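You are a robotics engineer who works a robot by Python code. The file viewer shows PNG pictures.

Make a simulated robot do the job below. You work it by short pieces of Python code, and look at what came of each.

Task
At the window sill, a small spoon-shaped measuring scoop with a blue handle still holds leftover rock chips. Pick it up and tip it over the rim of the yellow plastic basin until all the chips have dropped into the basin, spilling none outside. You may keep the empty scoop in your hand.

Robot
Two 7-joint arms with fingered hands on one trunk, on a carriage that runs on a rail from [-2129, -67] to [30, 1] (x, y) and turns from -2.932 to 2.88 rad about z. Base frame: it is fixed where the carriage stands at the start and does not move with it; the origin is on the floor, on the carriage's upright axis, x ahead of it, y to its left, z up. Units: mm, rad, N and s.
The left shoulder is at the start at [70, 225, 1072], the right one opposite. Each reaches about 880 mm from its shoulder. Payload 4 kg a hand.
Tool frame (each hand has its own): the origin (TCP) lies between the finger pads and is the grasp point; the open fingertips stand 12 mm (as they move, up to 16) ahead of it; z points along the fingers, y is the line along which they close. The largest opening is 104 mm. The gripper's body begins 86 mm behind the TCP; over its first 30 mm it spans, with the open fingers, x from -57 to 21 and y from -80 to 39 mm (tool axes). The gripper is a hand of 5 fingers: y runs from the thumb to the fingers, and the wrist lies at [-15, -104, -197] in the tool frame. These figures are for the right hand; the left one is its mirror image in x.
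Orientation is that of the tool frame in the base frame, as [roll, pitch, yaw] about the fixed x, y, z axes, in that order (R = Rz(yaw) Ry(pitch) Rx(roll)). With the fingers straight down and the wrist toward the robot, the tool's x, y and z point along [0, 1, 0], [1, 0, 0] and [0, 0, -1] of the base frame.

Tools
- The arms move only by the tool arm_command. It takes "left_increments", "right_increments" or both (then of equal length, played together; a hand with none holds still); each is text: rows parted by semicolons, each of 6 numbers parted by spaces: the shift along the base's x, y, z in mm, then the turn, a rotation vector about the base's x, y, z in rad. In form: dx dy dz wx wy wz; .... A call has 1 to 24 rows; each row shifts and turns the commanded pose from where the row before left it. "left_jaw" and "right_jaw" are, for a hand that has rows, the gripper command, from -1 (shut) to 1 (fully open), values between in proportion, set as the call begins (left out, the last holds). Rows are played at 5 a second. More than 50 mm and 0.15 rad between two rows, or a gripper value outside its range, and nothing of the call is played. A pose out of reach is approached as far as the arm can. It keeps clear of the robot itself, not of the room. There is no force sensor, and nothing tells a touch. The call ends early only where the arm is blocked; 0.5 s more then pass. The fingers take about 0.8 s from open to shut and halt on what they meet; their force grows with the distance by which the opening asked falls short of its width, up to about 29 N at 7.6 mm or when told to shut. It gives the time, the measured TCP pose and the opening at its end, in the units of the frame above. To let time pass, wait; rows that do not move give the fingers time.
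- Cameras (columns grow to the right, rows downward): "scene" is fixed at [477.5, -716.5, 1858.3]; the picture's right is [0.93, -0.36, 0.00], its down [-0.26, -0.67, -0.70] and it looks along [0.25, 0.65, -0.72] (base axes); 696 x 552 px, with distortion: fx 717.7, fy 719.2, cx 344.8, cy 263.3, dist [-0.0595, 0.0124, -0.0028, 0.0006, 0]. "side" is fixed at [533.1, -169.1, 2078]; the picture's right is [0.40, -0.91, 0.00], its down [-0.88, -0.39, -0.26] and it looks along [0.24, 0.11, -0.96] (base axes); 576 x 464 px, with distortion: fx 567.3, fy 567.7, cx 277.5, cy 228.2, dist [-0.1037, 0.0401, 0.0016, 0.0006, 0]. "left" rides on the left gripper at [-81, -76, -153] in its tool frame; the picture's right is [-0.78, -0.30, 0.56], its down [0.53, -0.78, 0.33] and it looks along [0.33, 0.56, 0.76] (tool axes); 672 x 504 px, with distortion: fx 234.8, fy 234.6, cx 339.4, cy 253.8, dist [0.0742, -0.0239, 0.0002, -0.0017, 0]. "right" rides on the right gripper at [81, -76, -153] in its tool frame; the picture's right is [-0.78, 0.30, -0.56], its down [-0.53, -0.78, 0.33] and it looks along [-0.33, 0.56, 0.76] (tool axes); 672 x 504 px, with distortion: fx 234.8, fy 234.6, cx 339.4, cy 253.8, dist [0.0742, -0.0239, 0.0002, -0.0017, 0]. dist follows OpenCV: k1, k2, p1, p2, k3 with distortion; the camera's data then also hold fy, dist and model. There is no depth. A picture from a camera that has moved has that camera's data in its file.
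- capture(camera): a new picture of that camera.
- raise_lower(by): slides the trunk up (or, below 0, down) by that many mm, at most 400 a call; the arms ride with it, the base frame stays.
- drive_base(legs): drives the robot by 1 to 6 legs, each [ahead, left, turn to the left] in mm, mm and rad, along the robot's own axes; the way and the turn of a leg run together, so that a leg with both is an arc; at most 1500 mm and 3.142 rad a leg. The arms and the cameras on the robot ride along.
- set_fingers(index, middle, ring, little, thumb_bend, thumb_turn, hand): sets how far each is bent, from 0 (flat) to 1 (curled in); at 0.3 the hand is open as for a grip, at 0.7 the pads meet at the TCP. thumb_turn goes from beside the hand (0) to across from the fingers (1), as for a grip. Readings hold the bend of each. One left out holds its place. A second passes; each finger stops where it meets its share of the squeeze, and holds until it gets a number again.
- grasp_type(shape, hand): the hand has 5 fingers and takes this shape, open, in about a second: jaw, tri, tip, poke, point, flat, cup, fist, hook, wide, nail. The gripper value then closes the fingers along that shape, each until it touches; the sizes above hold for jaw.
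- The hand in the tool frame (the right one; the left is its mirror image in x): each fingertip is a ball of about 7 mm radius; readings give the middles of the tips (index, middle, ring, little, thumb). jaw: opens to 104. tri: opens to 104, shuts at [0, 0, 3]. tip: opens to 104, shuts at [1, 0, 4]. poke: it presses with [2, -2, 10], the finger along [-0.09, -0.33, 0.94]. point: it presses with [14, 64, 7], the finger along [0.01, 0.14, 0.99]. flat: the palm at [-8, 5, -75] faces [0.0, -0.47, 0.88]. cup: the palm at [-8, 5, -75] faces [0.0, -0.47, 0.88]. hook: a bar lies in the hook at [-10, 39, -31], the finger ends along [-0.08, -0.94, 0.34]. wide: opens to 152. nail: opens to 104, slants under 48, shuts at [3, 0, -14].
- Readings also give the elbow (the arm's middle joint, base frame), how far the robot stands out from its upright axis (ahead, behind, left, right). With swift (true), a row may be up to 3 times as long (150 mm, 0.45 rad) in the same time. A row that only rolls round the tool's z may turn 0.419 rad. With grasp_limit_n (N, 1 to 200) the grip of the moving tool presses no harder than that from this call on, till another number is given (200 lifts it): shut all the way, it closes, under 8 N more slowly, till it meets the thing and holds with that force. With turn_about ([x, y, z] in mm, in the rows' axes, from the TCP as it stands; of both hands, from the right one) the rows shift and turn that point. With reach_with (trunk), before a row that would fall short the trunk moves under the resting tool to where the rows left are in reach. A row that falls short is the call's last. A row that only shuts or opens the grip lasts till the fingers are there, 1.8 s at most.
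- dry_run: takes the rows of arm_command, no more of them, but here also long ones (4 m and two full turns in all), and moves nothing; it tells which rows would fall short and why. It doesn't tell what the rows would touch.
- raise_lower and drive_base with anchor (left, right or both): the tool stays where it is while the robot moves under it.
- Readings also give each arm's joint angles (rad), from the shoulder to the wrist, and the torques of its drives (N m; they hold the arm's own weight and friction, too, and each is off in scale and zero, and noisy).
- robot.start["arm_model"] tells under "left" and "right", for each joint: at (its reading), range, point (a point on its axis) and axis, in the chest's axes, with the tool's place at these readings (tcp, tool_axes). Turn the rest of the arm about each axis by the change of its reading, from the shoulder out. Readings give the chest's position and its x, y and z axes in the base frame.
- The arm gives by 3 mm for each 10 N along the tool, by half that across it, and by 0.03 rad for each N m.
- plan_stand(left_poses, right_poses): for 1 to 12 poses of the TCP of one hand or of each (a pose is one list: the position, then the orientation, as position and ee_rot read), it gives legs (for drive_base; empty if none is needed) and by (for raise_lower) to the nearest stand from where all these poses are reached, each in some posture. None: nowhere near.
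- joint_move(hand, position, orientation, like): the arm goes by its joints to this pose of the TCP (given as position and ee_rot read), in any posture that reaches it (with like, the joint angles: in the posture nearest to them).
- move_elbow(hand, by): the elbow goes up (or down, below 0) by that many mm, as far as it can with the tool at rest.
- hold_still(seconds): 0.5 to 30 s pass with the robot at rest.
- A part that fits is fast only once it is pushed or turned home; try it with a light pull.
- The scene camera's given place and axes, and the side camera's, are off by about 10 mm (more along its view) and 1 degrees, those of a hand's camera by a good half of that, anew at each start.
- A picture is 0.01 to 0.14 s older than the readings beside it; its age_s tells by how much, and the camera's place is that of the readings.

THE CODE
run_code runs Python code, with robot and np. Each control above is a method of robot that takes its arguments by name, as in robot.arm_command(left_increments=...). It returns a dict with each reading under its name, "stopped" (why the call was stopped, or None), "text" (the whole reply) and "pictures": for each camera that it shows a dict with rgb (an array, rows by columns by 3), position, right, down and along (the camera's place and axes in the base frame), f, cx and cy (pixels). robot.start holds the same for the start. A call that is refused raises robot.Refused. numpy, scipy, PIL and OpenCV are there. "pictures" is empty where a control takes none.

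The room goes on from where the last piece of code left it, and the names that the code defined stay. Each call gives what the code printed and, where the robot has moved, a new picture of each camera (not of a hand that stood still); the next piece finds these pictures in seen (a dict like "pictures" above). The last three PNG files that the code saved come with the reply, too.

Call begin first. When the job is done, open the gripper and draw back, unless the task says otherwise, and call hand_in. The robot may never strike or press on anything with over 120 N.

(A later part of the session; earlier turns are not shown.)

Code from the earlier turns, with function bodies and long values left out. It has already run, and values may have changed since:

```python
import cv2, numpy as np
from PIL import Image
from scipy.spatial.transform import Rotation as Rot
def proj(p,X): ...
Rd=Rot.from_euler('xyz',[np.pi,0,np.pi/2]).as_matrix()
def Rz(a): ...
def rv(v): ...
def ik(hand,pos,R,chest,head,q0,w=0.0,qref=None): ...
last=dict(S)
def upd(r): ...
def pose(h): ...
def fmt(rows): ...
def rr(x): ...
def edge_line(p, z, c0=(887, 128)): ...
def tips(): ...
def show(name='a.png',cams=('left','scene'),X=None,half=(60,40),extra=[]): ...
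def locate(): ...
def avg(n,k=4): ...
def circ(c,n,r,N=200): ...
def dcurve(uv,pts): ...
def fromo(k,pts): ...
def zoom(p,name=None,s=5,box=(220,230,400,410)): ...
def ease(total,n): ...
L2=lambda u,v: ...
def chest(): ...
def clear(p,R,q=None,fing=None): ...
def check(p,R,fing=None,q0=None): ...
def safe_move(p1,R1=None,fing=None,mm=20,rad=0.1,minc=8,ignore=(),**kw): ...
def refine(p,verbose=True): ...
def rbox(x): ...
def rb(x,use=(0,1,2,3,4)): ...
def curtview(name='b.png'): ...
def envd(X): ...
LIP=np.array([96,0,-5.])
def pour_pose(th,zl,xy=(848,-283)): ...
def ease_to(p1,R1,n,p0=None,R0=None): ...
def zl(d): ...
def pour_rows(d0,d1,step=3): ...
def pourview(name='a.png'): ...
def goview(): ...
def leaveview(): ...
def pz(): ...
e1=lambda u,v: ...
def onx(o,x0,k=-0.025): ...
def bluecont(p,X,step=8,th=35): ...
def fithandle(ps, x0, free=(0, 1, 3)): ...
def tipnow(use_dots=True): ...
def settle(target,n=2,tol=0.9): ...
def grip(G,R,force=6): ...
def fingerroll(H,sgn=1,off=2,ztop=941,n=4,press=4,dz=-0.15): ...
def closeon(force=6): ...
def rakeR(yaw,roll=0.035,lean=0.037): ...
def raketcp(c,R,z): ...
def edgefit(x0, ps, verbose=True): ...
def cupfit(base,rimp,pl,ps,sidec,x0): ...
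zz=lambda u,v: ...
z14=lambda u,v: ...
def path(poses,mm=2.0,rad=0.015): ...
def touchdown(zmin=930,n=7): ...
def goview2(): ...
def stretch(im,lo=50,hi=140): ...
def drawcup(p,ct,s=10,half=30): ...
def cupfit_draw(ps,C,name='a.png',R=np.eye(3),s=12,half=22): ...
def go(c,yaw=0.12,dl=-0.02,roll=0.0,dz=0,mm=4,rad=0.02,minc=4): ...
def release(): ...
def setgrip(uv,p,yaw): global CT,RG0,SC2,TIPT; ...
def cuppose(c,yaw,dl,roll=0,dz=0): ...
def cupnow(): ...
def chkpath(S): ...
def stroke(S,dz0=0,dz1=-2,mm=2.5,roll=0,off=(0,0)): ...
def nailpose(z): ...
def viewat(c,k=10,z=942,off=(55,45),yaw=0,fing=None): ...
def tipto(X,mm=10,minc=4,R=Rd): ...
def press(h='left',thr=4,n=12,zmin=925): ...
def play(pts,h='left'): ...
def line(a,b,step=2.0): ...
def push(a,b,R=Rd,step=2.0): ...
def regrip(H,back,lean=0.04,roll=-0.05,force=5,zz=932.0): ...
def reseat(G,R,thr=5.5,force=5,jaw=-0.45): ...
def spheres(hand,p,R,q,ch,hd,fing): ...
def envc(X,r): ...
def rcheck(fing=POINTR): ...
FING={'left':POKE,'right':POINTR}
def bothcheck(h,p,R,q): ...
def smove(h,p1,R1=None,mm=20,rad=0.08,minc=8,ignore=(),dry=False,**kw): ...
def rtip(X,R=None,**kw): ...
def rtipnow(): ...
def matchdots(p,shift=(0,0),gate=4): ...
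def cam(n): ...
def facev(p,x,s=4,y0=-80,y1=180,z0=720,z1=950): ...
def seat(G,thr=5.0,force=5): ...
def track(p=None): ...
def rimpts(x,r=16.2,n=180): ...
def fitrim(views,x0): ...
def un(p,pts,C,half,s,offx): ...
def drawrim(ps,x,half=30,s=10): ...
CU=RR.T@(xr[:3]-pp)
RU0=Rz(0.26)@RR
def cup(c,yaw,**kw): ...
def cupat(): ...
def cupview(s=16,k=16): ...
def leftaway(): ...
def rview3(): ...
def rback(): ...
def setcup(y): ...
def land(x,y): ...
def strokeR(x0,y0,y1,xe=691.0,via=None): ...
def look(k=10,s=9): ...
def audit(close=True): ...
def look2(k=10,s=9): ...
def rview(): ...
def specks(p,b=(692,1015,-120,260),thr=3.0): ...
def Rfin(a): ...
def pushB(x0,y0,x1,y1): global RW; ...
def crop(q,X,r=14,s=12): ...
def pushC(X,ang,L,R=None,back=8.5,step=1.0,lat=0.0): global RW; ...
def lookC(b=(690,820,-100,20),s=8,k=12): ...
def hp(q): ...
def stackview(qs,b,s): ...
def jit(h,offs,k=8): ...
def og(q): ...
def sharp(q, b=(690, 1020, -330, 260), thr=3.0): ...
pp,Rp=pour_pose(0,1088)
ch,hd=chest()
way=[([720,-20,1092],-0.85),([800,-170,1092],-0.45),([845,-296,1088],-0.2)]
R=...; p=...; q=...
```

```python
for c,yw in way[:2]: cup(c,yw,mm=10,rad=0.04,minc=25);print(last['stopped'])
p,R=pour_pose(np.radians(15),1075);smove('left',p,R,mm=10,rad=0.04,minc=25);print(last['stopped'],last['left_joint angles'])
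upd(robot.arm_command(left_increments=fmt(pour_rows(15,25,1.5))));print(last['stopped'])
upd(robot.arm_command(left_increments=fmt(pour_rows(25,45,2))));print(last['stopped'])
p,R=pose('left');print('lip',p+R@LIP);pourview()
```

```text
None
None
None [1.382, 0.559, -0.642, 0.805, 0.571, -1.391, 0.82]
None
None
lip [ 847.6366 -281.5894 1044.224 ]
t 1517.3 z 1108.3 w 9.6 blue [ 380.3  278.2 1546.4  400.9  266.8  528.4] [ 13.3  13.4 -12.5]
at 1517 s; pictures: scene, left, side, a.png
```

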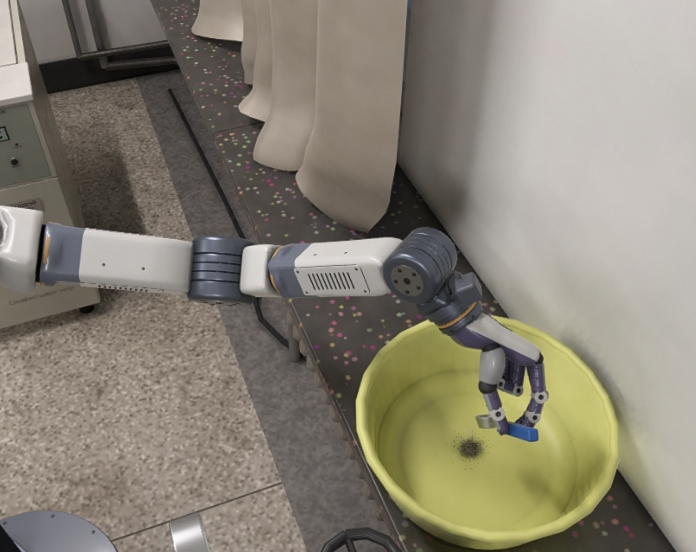

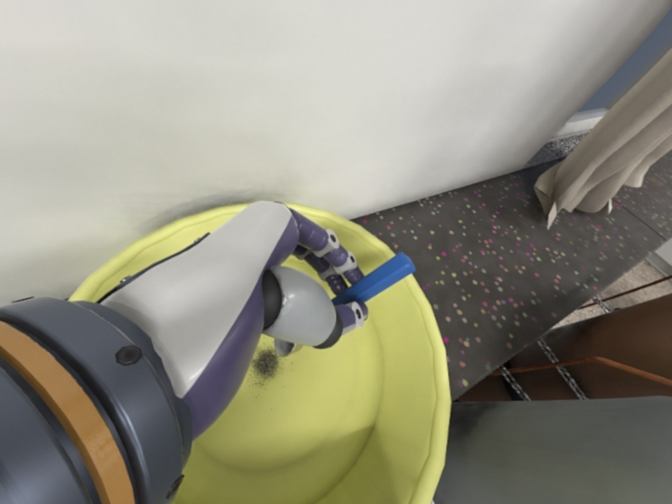

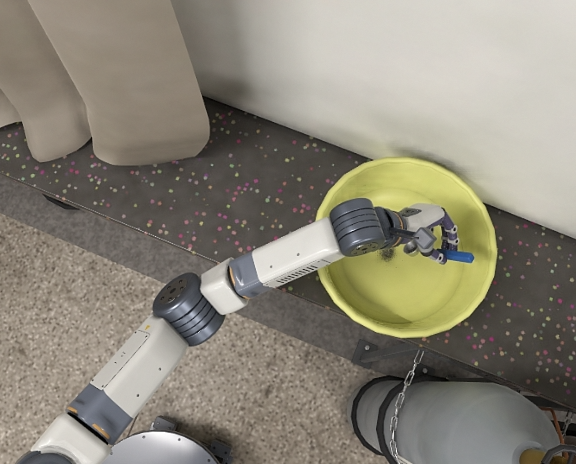

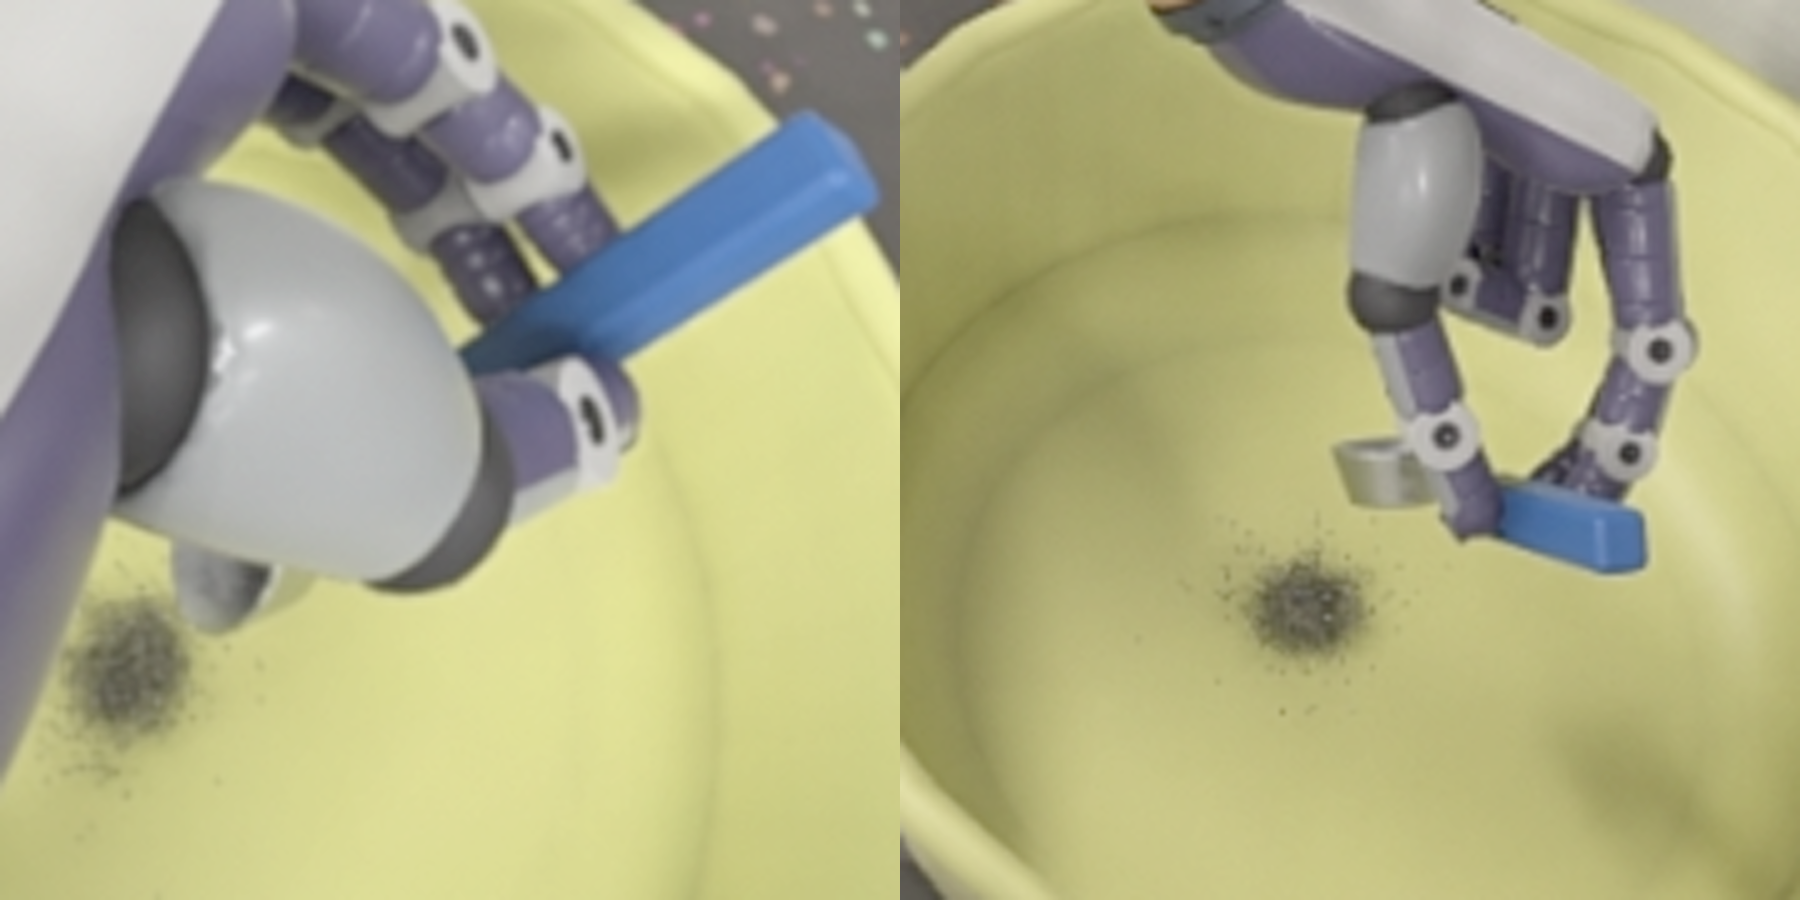

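```python
def nowcheck():
    p,R=pose('left');print(last['stopped'],'elbow',last['left_elbow'],bothcheck('left',p,R,np.array(last['left_joint angles'])))
nowcheck()
sc_before=avg('scene',6)
for d0,d1 in [(45,65),(65,80),(80,92)]:
    upd(robot.arm_command(left_increments=fmt(pour_rows(d0,d1,1.5))));nowcheck()
pourview()
```

```text
None elbow [569.6, 10.6, 1111.9] {'sill': 158, 'wall': 139, 'curt': 244, 'basin': 109, 'cyl': 182, 'reg': 287, 'LR': 475}
None elbow [564.0, 47.1, 1073.7] {'sill': 132, 'wall': 130, 'curt': 215, 'basin': 103, 'cyl': 211, 'reg': 347, 'LR': 484}
None elbow [547.8, 65.1, 1036.9] {'sill': 119, 'wall': 123, 'curt': 178, 'basin': 73, 'cyl': 232, 'reg': 370, 'LR': 486}
None elbow [530.9, 65.5, 1014.5] {'sill': 106, 'wall': 121, 'curt': 161, 'basin': 48, 'cyl': 245, 'reg': 379, 'LR': 482}
t 1525.2 z 1144.6 w 10.4 blue [ 379.6  278.9 1639.7  400.4  267.2  536.3] [ 12.9  12.8 -11.7]
at 1525 s; pictures: scene, left, side, a.png
```

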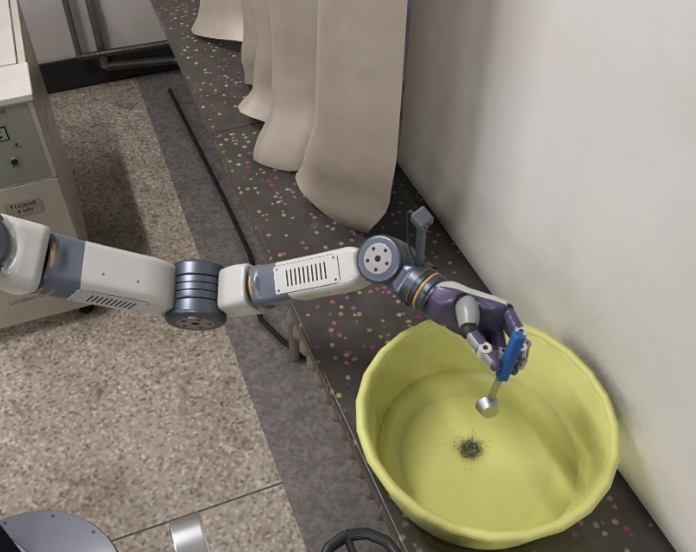

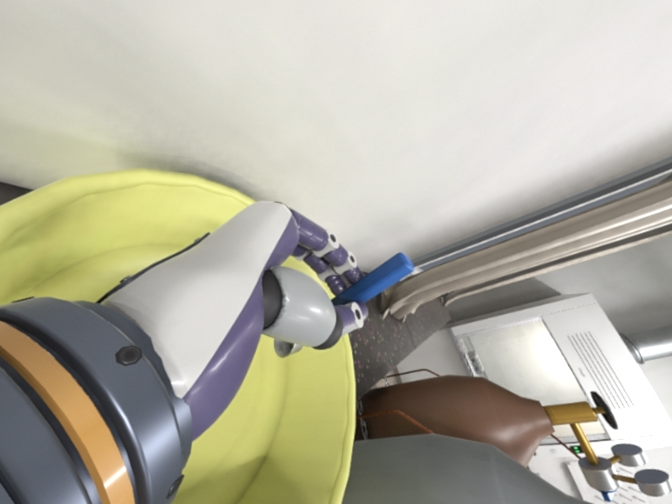

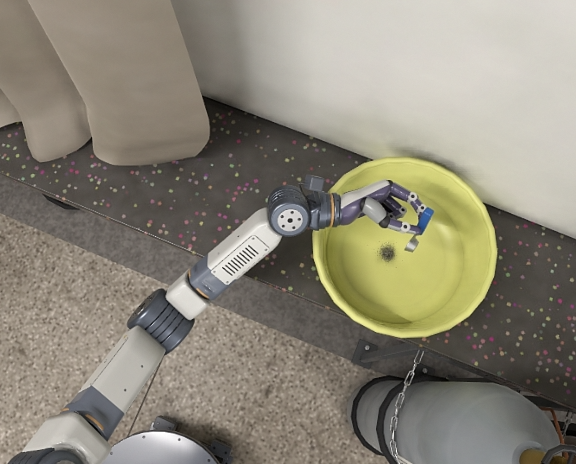

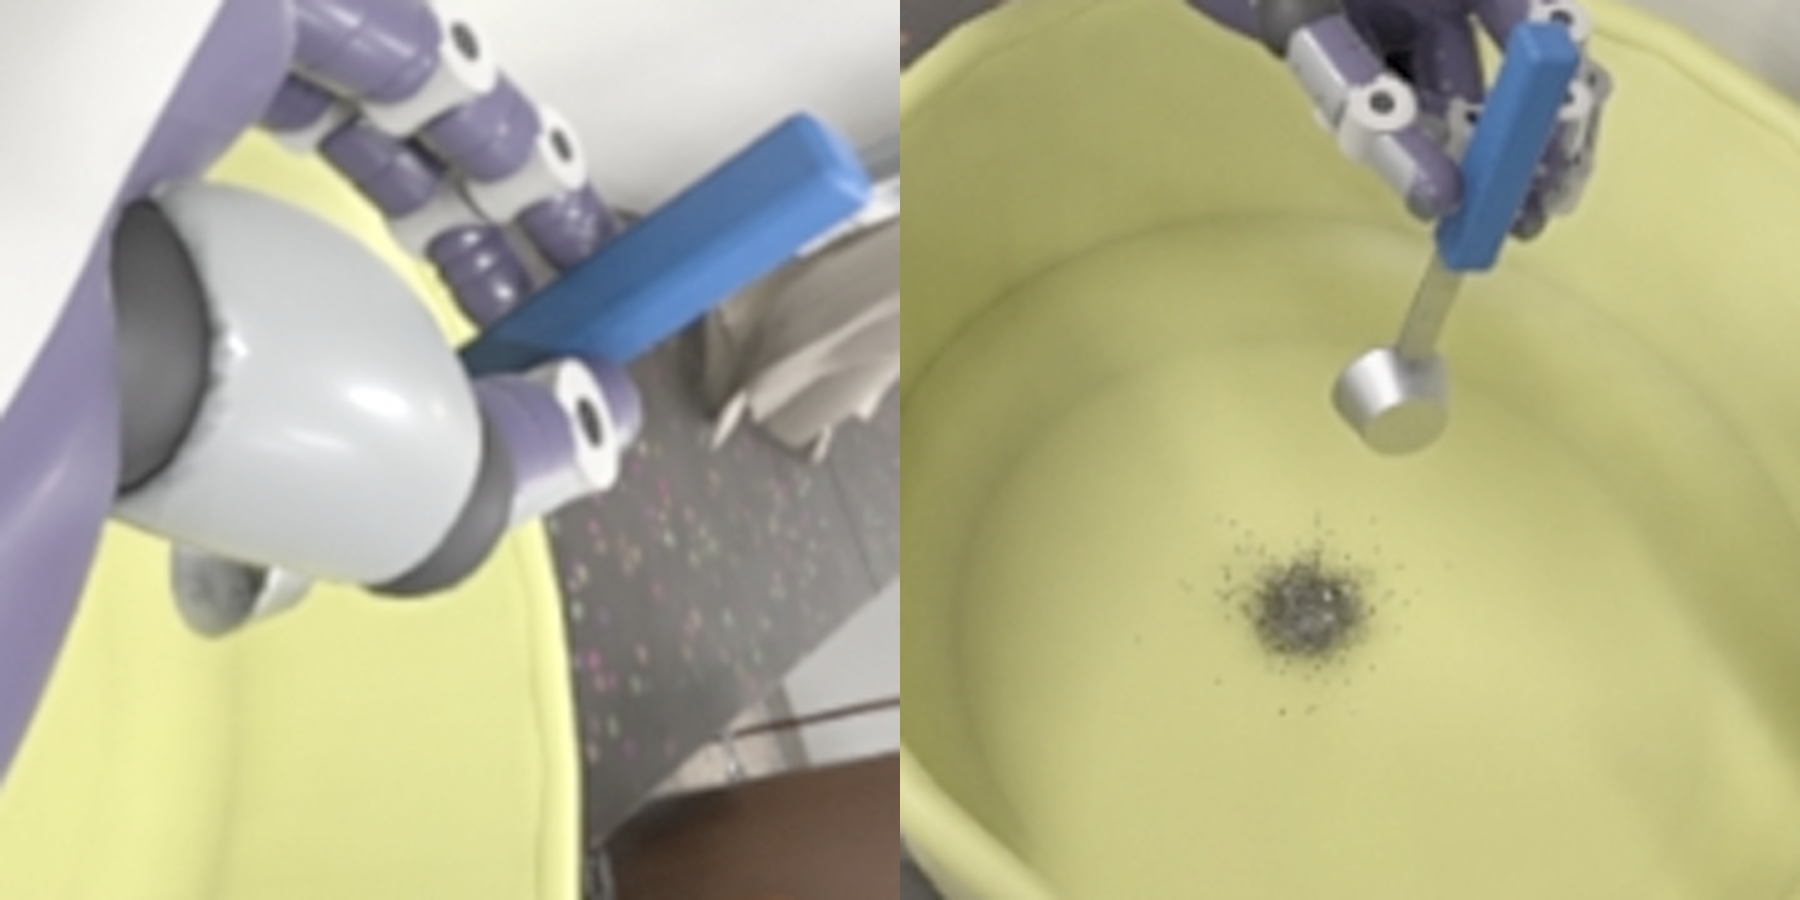

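```python
for d0,d1 in [(92,102),(102,112),(112,124),(124,135)]:
    upd(robot.arm_command(left_increments=fmt(pour_rows(d0,d1,0.8))));nowcheck()
upd(robot.hold_still(seconds=2))
pourview()
sc_after=avg('scene',6)
u,v=proj(sc_after,[850,-290,925])[0].astype(int)
Image.fromarray(np.hstack([zoom(q,box=(u-45,v-45,u+45,v+45)) for q in (sc_before,sc_after)])).save('b.png')
```

```text
None elbow [518.4, 58.3, 994.7] {'sill': 92, 'wall': 118, 'curt': 150, 'basin': 34, 'cyl': 260, 'reg': 388, 'LR': 477}
None elbow [510.2, 45.2, 984.7] {'sill': 84, 'wall': 115, 'curt': 144, 'basin': 31, 'cyl': 275, 'reg': 395, 'LR': 470}
None elbow [500.3, 22.3, 978.6] {'sill': 83, 'wall': 116, 'curt': 150, 'basin': 30, 'cyl': 286, 'reg': 395, 'LR': 460}
None elbow [492.7, -1.9, 976.5] {'sill': 86, 'wall': 118, 'curt': 140, 'basin': 29, 'cyl': 301, 'reg': 399, 'LR': 449}
t 1539.8 z 1244.2 w 11.6 blue [ 384.5  277.7 1300.3  400.9  268.5  509.9] [ 12.9  13.5 -13. ]
at 1540 s; pictures: scene, left, side, a.png, b.png
```

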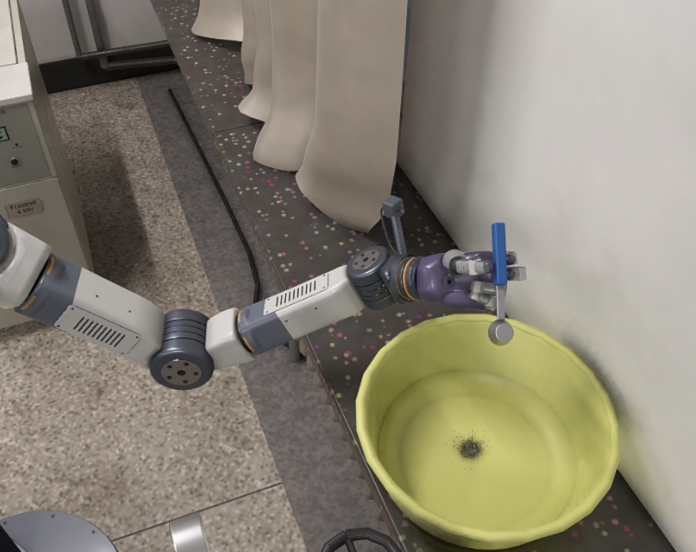

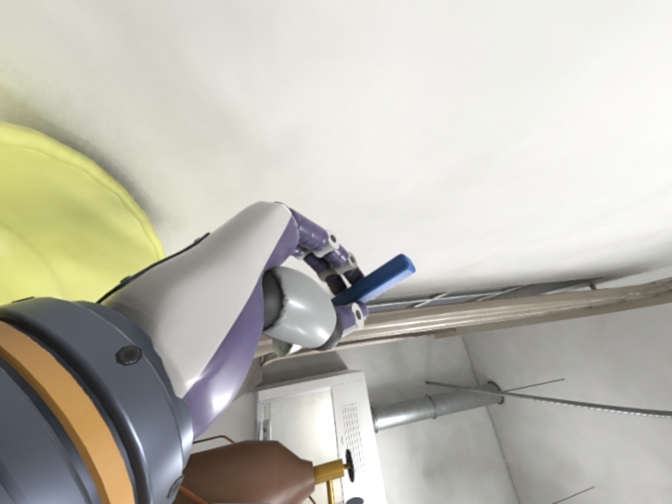

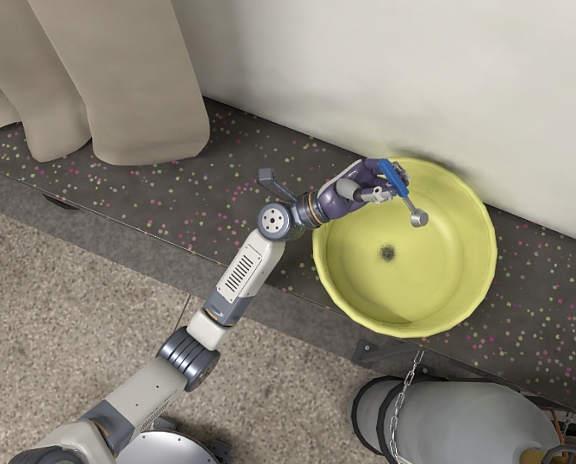

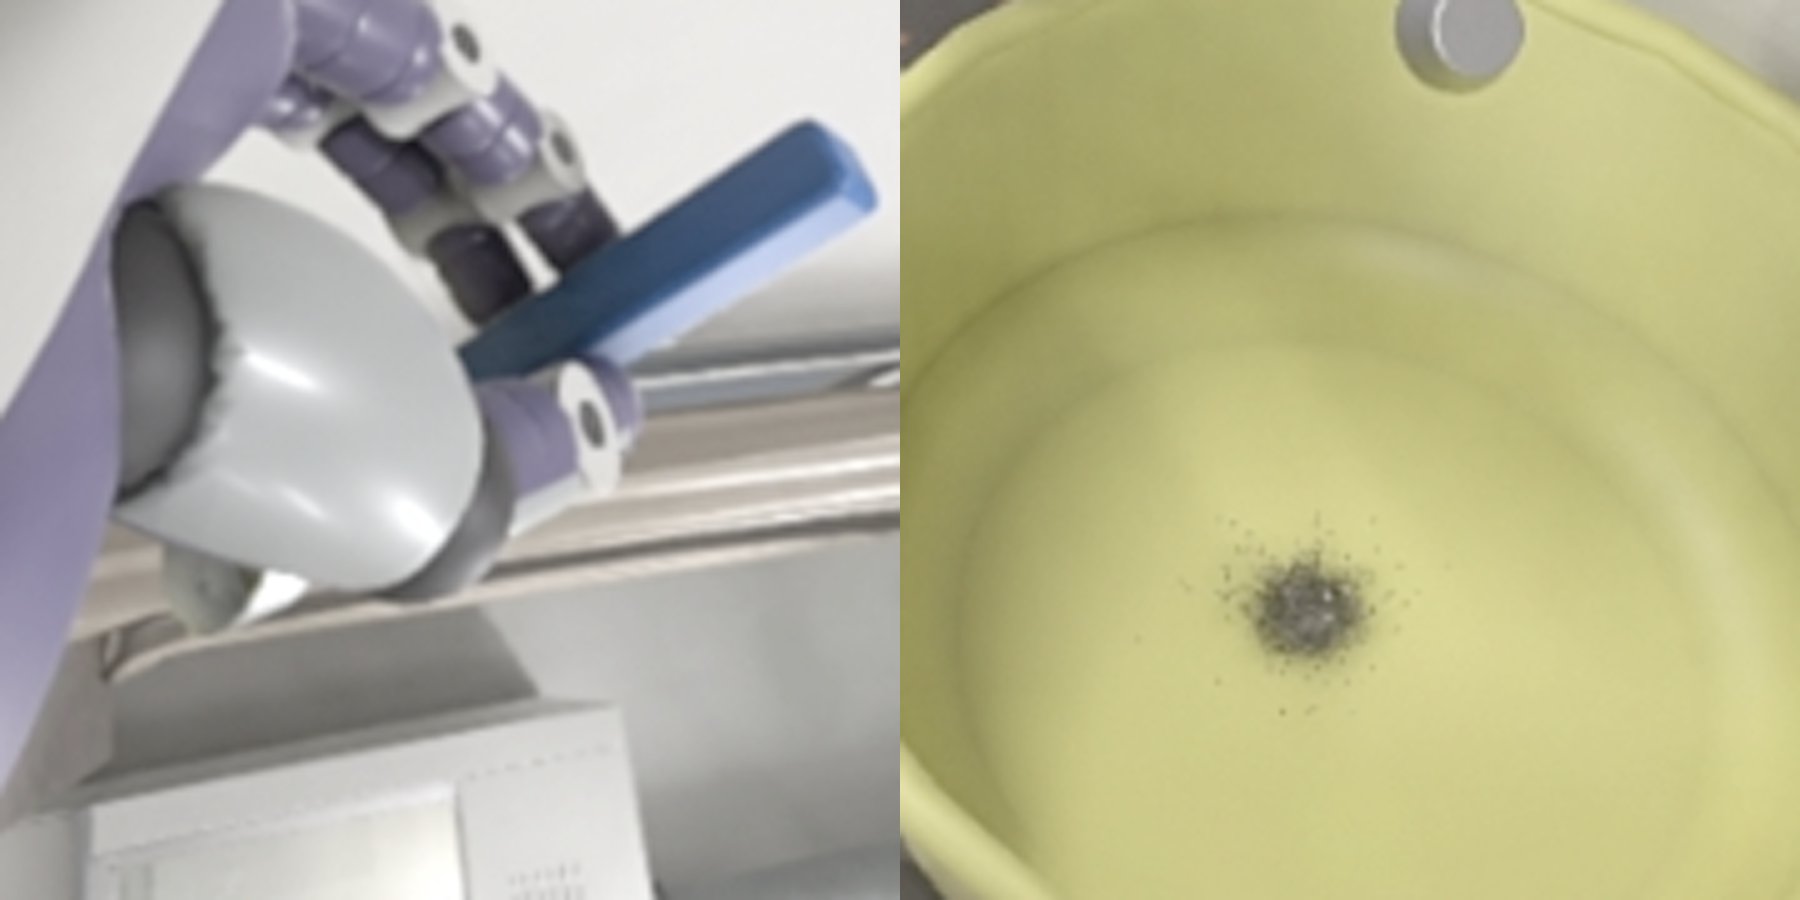

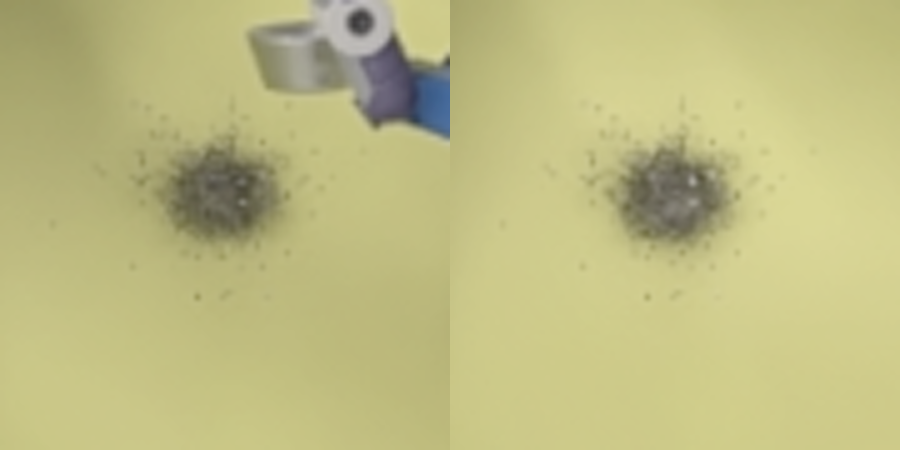

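```python
ims=[]
def cz(q): return np.array(Image.fromarray(stretch(q['rgb'][332:364,268:308],40,200)).resize((640,512),Image.BICUBIC))
ims.append(cz(avg('left',12)))
upd(robot.arm_command(left_increments=fmt(pour_rows(135,145,1))));nowcheck();ims.append(cz(avg('left',12)))
upd(robot.arm_command(left_increments=fmt([np.r_[0,0,4,0,0,0],np.r_[0,0,-4,0,0,0]]*4)));ims.append(cz(avg('left',12)))
Image.fromarray(np.hstack(ims)).save('a.png')
```

```text
None elbow [489.2, -32.6, 981.2] {'sill': 96, 'wall': 115, 'curt': 144, 'basin': 27, 'cyl': 308, 'reg': 401, 'LR': 438}
at 1544 s; pictures: scene, left, side, a.png
```

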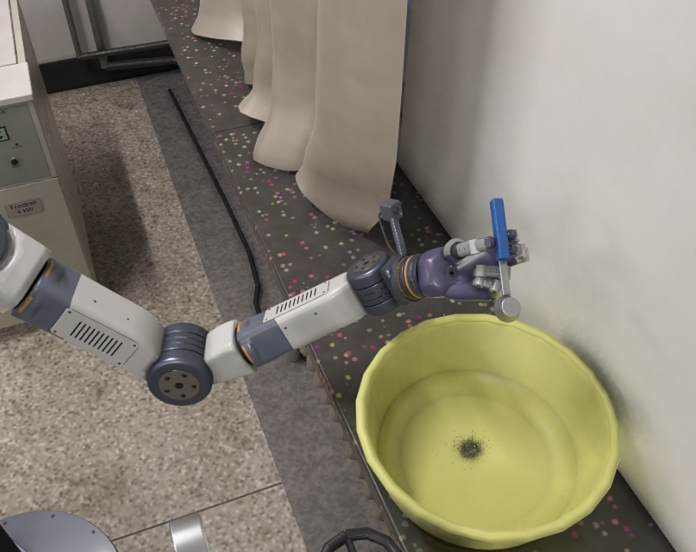

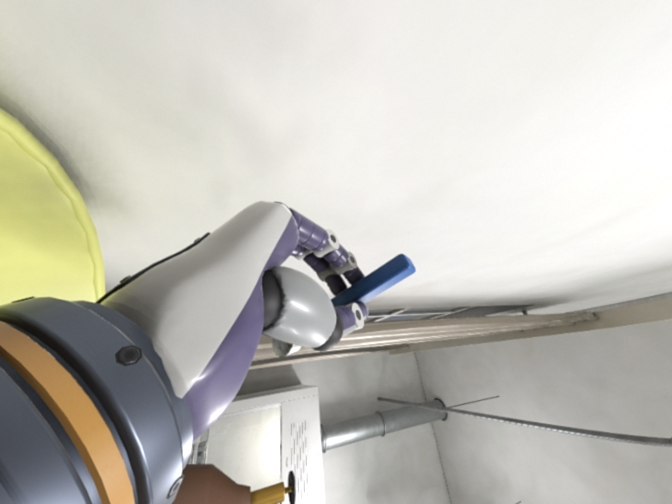

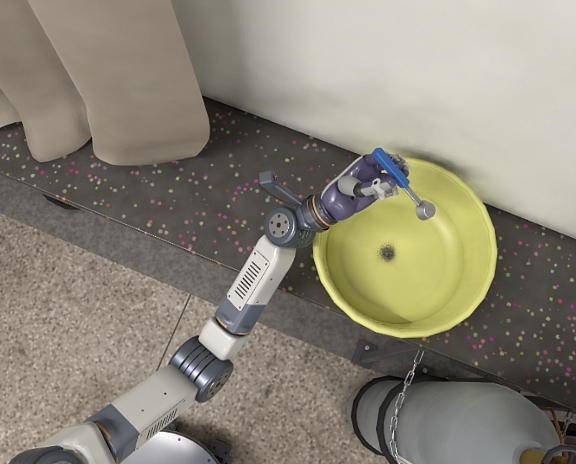

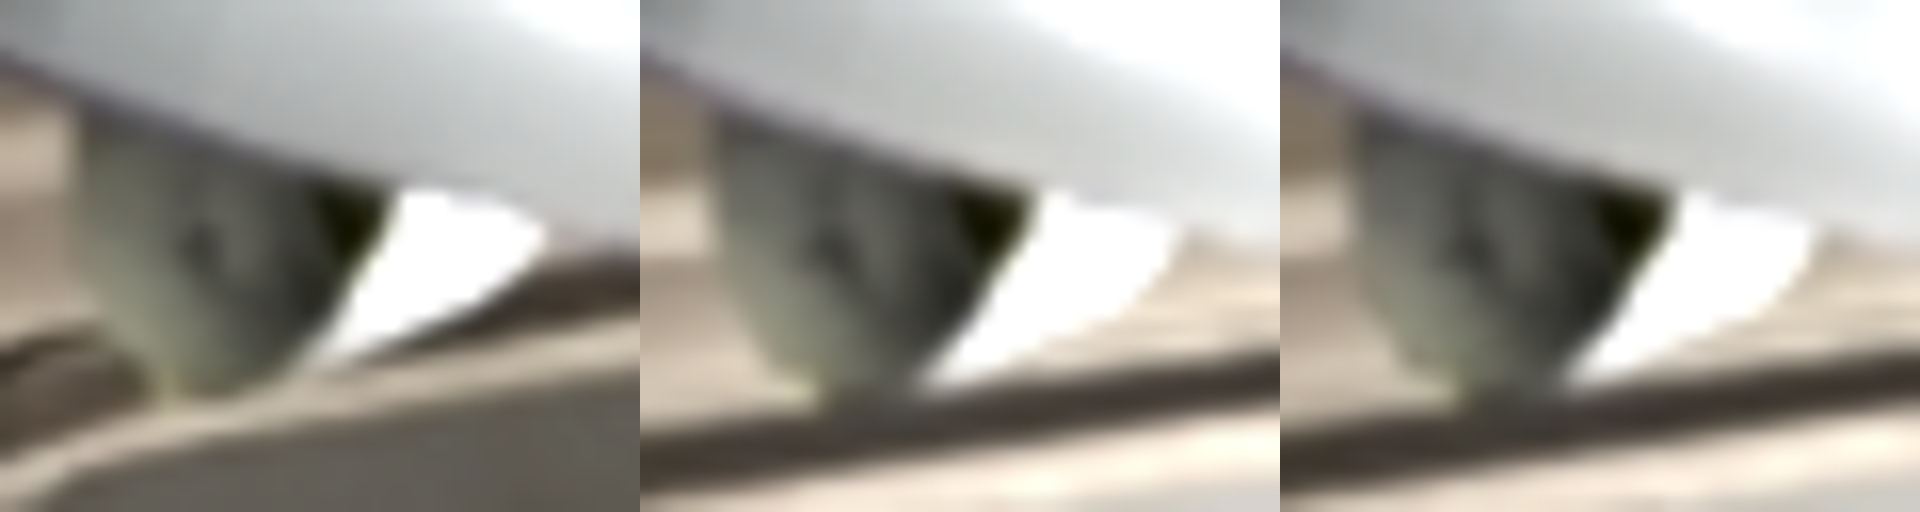

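```python
for d0,d1 in [(145,120),(120,95),(95,60),(60,25)]:
    upd(robot.arm_command(left_increments=fmt(pour_rows(d0,d1,2.0))));nowcheck()
p,R=pour_pose(np.radians(15),1080);smove('left',p,R,mm=10,rad=0.04,minc=25)
cup([800,-170,1095],-0.6,mm=10,rad=0.05,minc=25);nowcheck()
cup([780,-90,1100],-1.2,mm=10,rad=0.05,minc=25);nowcheck()
track();C=cupat();ims=[]
for c in ('scene','side'):
    q=avg(c,10);u,v=proj(q,C)[0].astype(int);ims.append(np.array(Image.fromarray(q['rgb'][v-22:v+22,u-22:u+22].astype(np.uint8)).resize((660,660),Image.BICUBIC)))
Image.fromarray(np.hstack(ims)).save('a.png')
```

```text
None elbow [505.3, 31.1, 979.6] {'sill': 81, 'wall': 113, 'curt': 144, 'basin': 31, 'cyl': 287, 'reg': 400, 'LR': 464}
None elbow [529.6, 65.8, 1005.7] {'sill': 102, 'wall': 122, 'curt': 161, 'basin': 44, 'cyl': 247, 'reg': 379, 'LR': 481}
None elbow [565.9, 38.5, 1083.6] {'sill': 138, 'wall': 131, 'curt': 222, 'basin': 108, 'cyl': 207, 'reg': 336, 'LR': 482}
None elbow [564.3, -36.4, 1138.5] {'sill': 146, 'wall': 151, 'curt': 275, 'basin': 61, 'cyl': 110, 'reg': 226, 'LR': 461}
None elbow [584.4, 101.2, 1131.7] {'sill': 159, 'wall': 224, 'curt': 187, 'basin': 52, 'cyl': 137, 'reg': 195, 'LR': 511}
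None elbow [531.0, 271.2, 1224.2] {'sill': 166, 'wall': 267, 'curt': 176, 'basin': 59, 'cyl': 279, 'reg': 342, 'LR': 571}
t 1566.9 z 1099.5 w 9.3 blue [ 378.3  280.3 1712.8  400.6  268.1  549. ] [ 12.9  12.7 -12.5]
at 1567 s; pictures: scene, left, side, a.png
```

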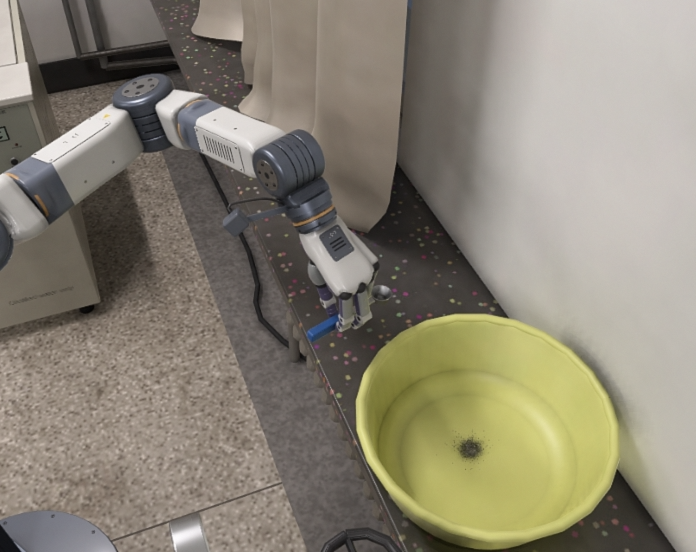

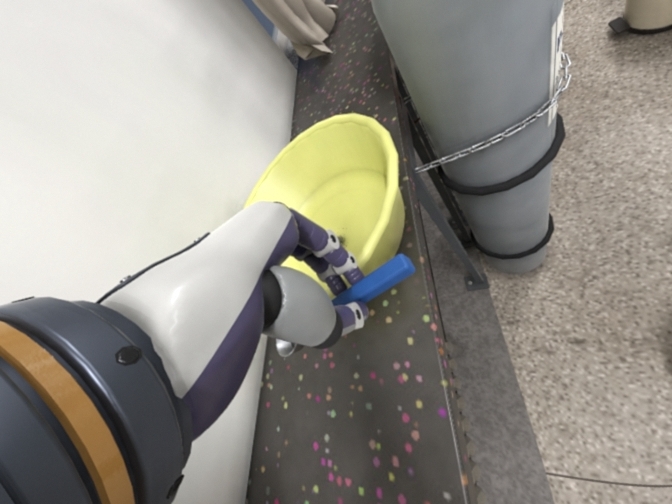

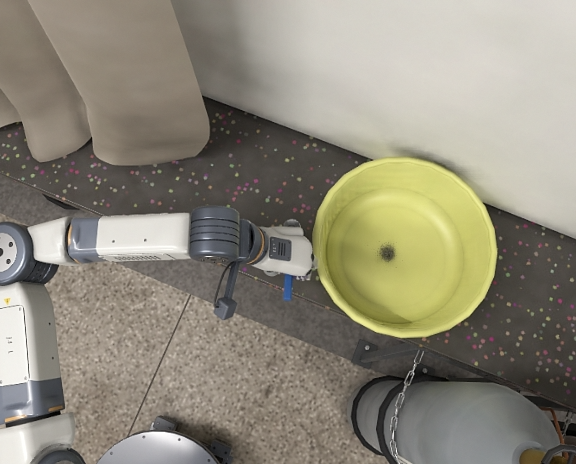

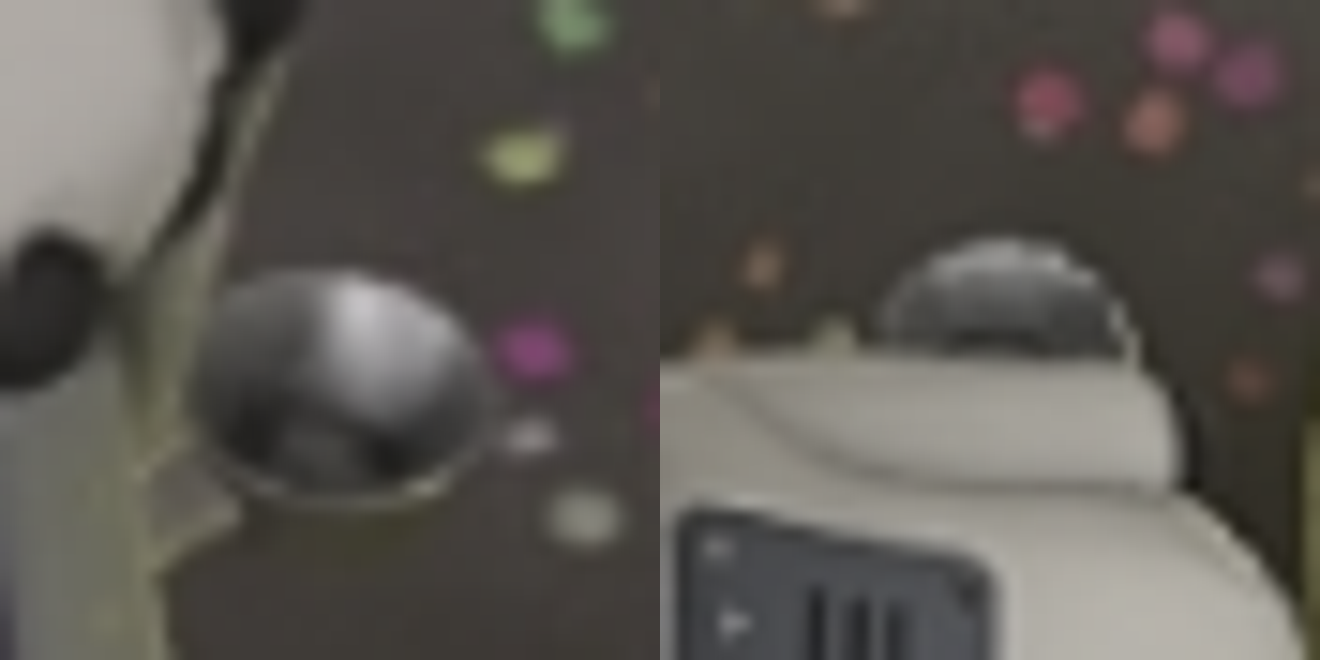

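```python
ch,hd=chest();q0=np.array(last['left_joint angles']);CAML=np.array([-81,-76,-153.])
def Rsv(yaw,t,u=0.0):
    # t: wrist side (-y tool) dips; u: camera side (-x tool) dips
    R=Rz(yaw)@Rd
    best=None
    for s1 in (1,-1):
        for s2 in (1,-1):
            Q=R@rv(np.array([s1*t,0,0]))@rv(np.array([0,s2*u,0]));z=(Q@CAML)[2]
            if best is None or z<best[0]: best=(z,Q)
    return best[1]
for yaw,t,u,X in [(-0.6,0.5,0.1,(800,-40,962)),(-0.6,0.5,0.1,(900,-40,962)),(-0.3,0.5,0.1,(940,-30,962)),(0,0.5,0.1,(940,0,962)),(-0.8,0.5,0.1,(940,-50,962)),(0,0.5,0.1,(860,0,962)),(0.3,0.5,0.1,(860,-20,962)),(-1.2,0.5,0.1,(800,-30,962))]:
    R=Rsv(yaw,t,u);p=np.array(X,float);q,e=ik('left',p,R,ch,hd,q0)
    print(yaw,X,'cam',(p+R@CAML).round(),'cup',(p+R@CU).round(),round(e,1),q.round(2),bothcheck('left',p,R,q))
print(FING['left'])
```

```text
-0.6 (800, -40, 962) cam [ 634.  -42. 1052.] cup [843.  26. 969.] 0.0 [ 0.99  1.78 -1.47  1.93 -0.03 -0.54  1.71] {'sill': 23, 'wall': 196, 'curt': 146, 'basin': 57, 'cyl': 352, 'reg': 437, 'LR': 581}
-0.6 (900, -40, 962) cam [ 734.  -42. 1052.] cup [943.  26. 969.] 0.0 [ 0.63  1.62 -1.04  1.52  0.19 -0.3   1.48] {'sill': 23, 'wall': 96, 'curt': 83, 'basin': 47, 'cyl': 374, 'reg': 477, 'LR': 569}
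-0.3 (940, -30, 962) cam [ 782.  -81. 1052.] cup [962.  45. 969.] 0.0 [ 0.25  1.42 -0.43  1.43  0.31 -0.66  1.25] {'sill': 23, 'wall': 54, 'curt': 97, 'basin': 23, 'cyl': 353, 'reg': 471, 'LR': 557}
0 (940, 0, 962) cam [ 804.  -96. 1052.] cup [938.  78. 969.] 0.0 [ 0.36  1.37 -0.49  1.44  0.23 -0.99  1.38] {'sill': 23, 'wall': 54, 'curt': 90, 'basin': 2, 'cyl': 348, 'reg': 472, 'LR': 552}
-0.8 (940, -50, 962) cam [ 777.  -19. 1052.] cup [995.   6. 969.] 0.0 [ 0.22  1.43 -0.4   1.2   1.86 -0.23 -0.48] {'sill': 23, 'wall': 52, 'curt': 27, 'basin': 49, 'cyl': 411, 'reg': 516, 'LR': 558}
0 (860, 0, 962) cam [ 724.  -96. 1052.] cup [858.  78. 969.] 0.0 [ 0.39  1.59 -0.77  1.78  0.24 -1.14  1.7 ] {'sill': 23, 'wall': 134, 'curt': 96, 'basin': 34, 'cyl': 316, 'reg': 429, 'LR': 566}
0.3 (860, -20, 962) cam [ 759. -152. 1052.] cup [835.  54. 969.] 0.0 [ 0.48  1.27 -0.6   1.66  0.15 -1.56  1.55] {'sill': 23, 'wall': 132, 'curt': 123, 'basin': -16, 'cyl': 276, 'reg': 385, 'LR': 543}
-1.2 (800, -30, 962) cam [ 661.   62. 1052.] cup [872.  -0. 969.] 0.0 [ 1.71  1.82 -2.02  1.57  2.77 -0.39 -1.48] {'sill': 23, 'wall': 185, 'curt': 49, 'basin': 67, 'cyl': 394, 'reg': 538, 'LR': 581}
[[ -9.  13.   4.   8.]
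 [  9.  13.   4.   8.]
 [  0. -14.   3.   9.]
 [ -9.  35. -20.  12.]
 [  9.  35. -20.  12.]
 [  0. -30. -20.  14.]
 [ 30.   0. -55.  14.]
 [ 36.  25. -45.  14.]
 [-20.   0.   3.   9.]
 [-48.   0.   3.   9.]]
at 1567 s; pictures: none, as the robot has not moved
```

```python
def sv(X,yaw,t,u=0.1,k=10,minc=18):
    R=Rsv(yaw,t,u);smove('left',X,R,mm=10,rad=0.05,minc=minc)
    if last['stopped']: raise RuntimeError(last['stopped'])
    out=[]
    for o in [(0,0,0),(1.5,1.0,1.5)]:
        if any(o): upd(robot.arm_command(left_increments=fmt([np.r_[o,0,0,0]])))
        q=avg('left',k)
        try: q=refine(q,False)
        except Exception as e: print('norefine',e)
        out.append(q)
    print(X,np.round(last['left_joint angles'],2),last['left_elbow'],out[0]['position'].round());return out
smove('left',[720,-50,1040],Rsv(-0.9,0.1,0.05),mm=10,rad=0.05,minc=25)
SV=[]
SV+=sv((780,-30,962),-0.7,0.25)
SV+=sv((860,-35,962),-0.6,0.25)
SV+=sv((925,-40,962),-0.5,0.25)
track()
def cands(qs,rmax=260,thr=4.0,b=(696,1018,-330,260)):
    out=[]
    for i,q in enumerate(qs):
        for x,y,a,u,v in sharp(q,b,thr):
            r=np.linalg.norm(np.array([x,y,921])-q['position'])
            if r<rmax: out.append((x,y,a,i,r))
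    out=np.array(out);used=np.zeros(len(out),bool);res=[]
    for k in np.argsort(-np.abs(out[:,2])):
        if used[k]: continue
        m=(np.linalg.norm(out[:,:2]-out[k,:2],axis=1)<2.5)&~used;used|=m
        res.append((out[m,0].mean().round(1),out[m,1].mean().round(1),out[k,2],sorted(set(out[m,3].astype(int).tolist()))))
    return res
for r in cands(SV):
    if len(r[3])>1: print(*r)
```

```text
(780, -30, 962) [ 0.74  1.84 -1.15  1.9   0.74 -0.45  1.01] [497.6, 307.9, 1262.0] [ 636.  -26. 1084.]
(860, -35, 962) [ 0.71  1.65 -1.    1.59  0.97 -0.51  0.73] [527.0, 275.4, 1219.8] [ 718.  -44. 1085.]
(925, -40, 962) [ 0.79  1.46 -0.91  1.3   1.03 -0.63  0.52] [552.4, 233.0, 1174.9] [ 787.  -64. 1087.]
t 1577.7 z 966.9 w 9.6 blue [ 377.5  280.3 1551.2  399.9  269.   494.5] [ 12.9  12.7 -11.9]
905.4 34.6 14.2 [4, 5]
813.1 -90.9 13.7 [2, 3, 4, 5]
973.0 -74.0 6.0 [4, 5]
908.6 34.6 5.3 [4, 5]
853.2 -237.6 3.2 [4, 5]
856.7 -235.9 3.2 [4, 5]
869.6 -233.8 2.9 [4, 5]
874.9 -232.8 2.9 [4, 5]
894.4 -229.4 2.8 [4, 5]
860.3 -235.5 2.8 [4, 5]
at 1578 s; pictures: scene, left, side
```

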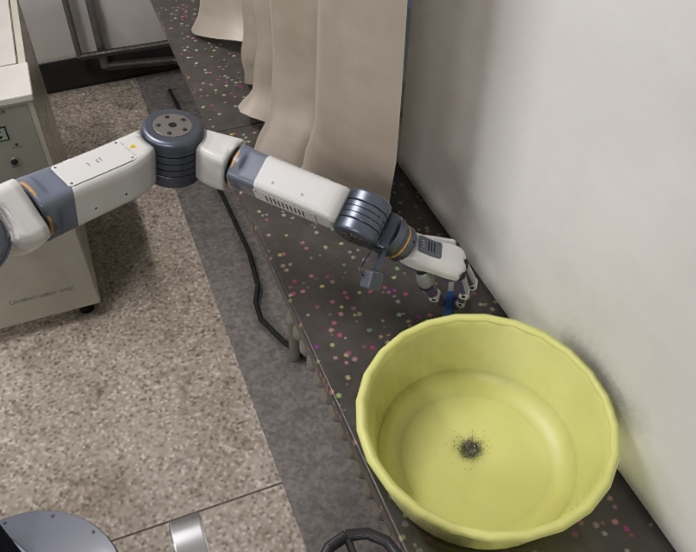

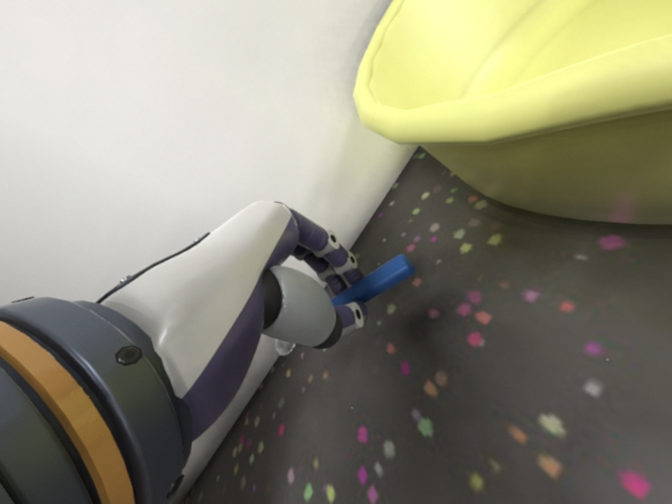

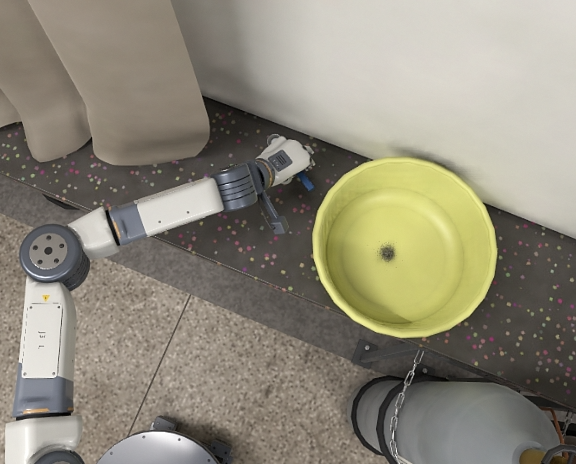

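```python
SV+=sv((880,10,962),-0.3,0.2)
SV+=sv((810,50,962),-0.1,0.15)
SV+=sv((740,100,962),0.0,0.1)
track()
for r in cands(SV,rmax=300):
    if len(r[3])>1 and r[1]>-200: print(*r)
Image.fromarray(stretch(SV[4]['rgb'][150:504,190:672],30,150)).resize((1446,1062),Image.BICUBIC).save('a.png')
Image.fromarray(stretch(SV[8]['rgb'][220:504,190:672],30,150)).resize((1446,852),Image.BICUBIC).save('b.png')
```

```text
(880, 10, 962) [ 0.7   1.64 -0.96  1.56  0.85 -0.75  0.98] [529.4, 270.1, 1218.9] [ 754.  -43. 1088.]
(810, 50, 962) [ 0.67  1.82 -1.04  1.84  0.79 -0.9   1.35] [503.2, 299.5, 1261.0] [ 703.  -27. 1096.]
(740, 100, 962) [ 0.68  2.04 -1.18  2.08  0.78 -0.91  1.56] [455.8, 322.9, 1313.7] [ 647.   14. 1099.]
t 1585.7 z 963.4 w 9.7 blue [ 376.7  280.7 1694.   400.4  268.1  519.5] [ 12.9  12.7 -12.5]
894.4 28.2 16.8 [6, 7]
905.6 34.5 14.2 [4, 5, 9]
813.2 -91.0 13.7 [2, 3, 4, 5, 6, 7, 8, 9, 10, 11]
827.6 170.7 8.7 [10, 11]
856.6 59.6 7.5 [8, 9]
973.0 -74.0 6.0 [4, 5]
908.6 34.6 5.3 [4, 5]
848.0 34.6 5.1 [8, 9]
864.8 -104.6 4.9 [0, 1]
946.7 46.8 4.7 [6, 7]
930.6 11.1 4.5 [6, 7]
919.6 -3.7 4.5 [6, 7]
971.4 -187.9 3.8 [4, 5]
at 1586 s; pictures: scene, left, side, a.png, b.png
```

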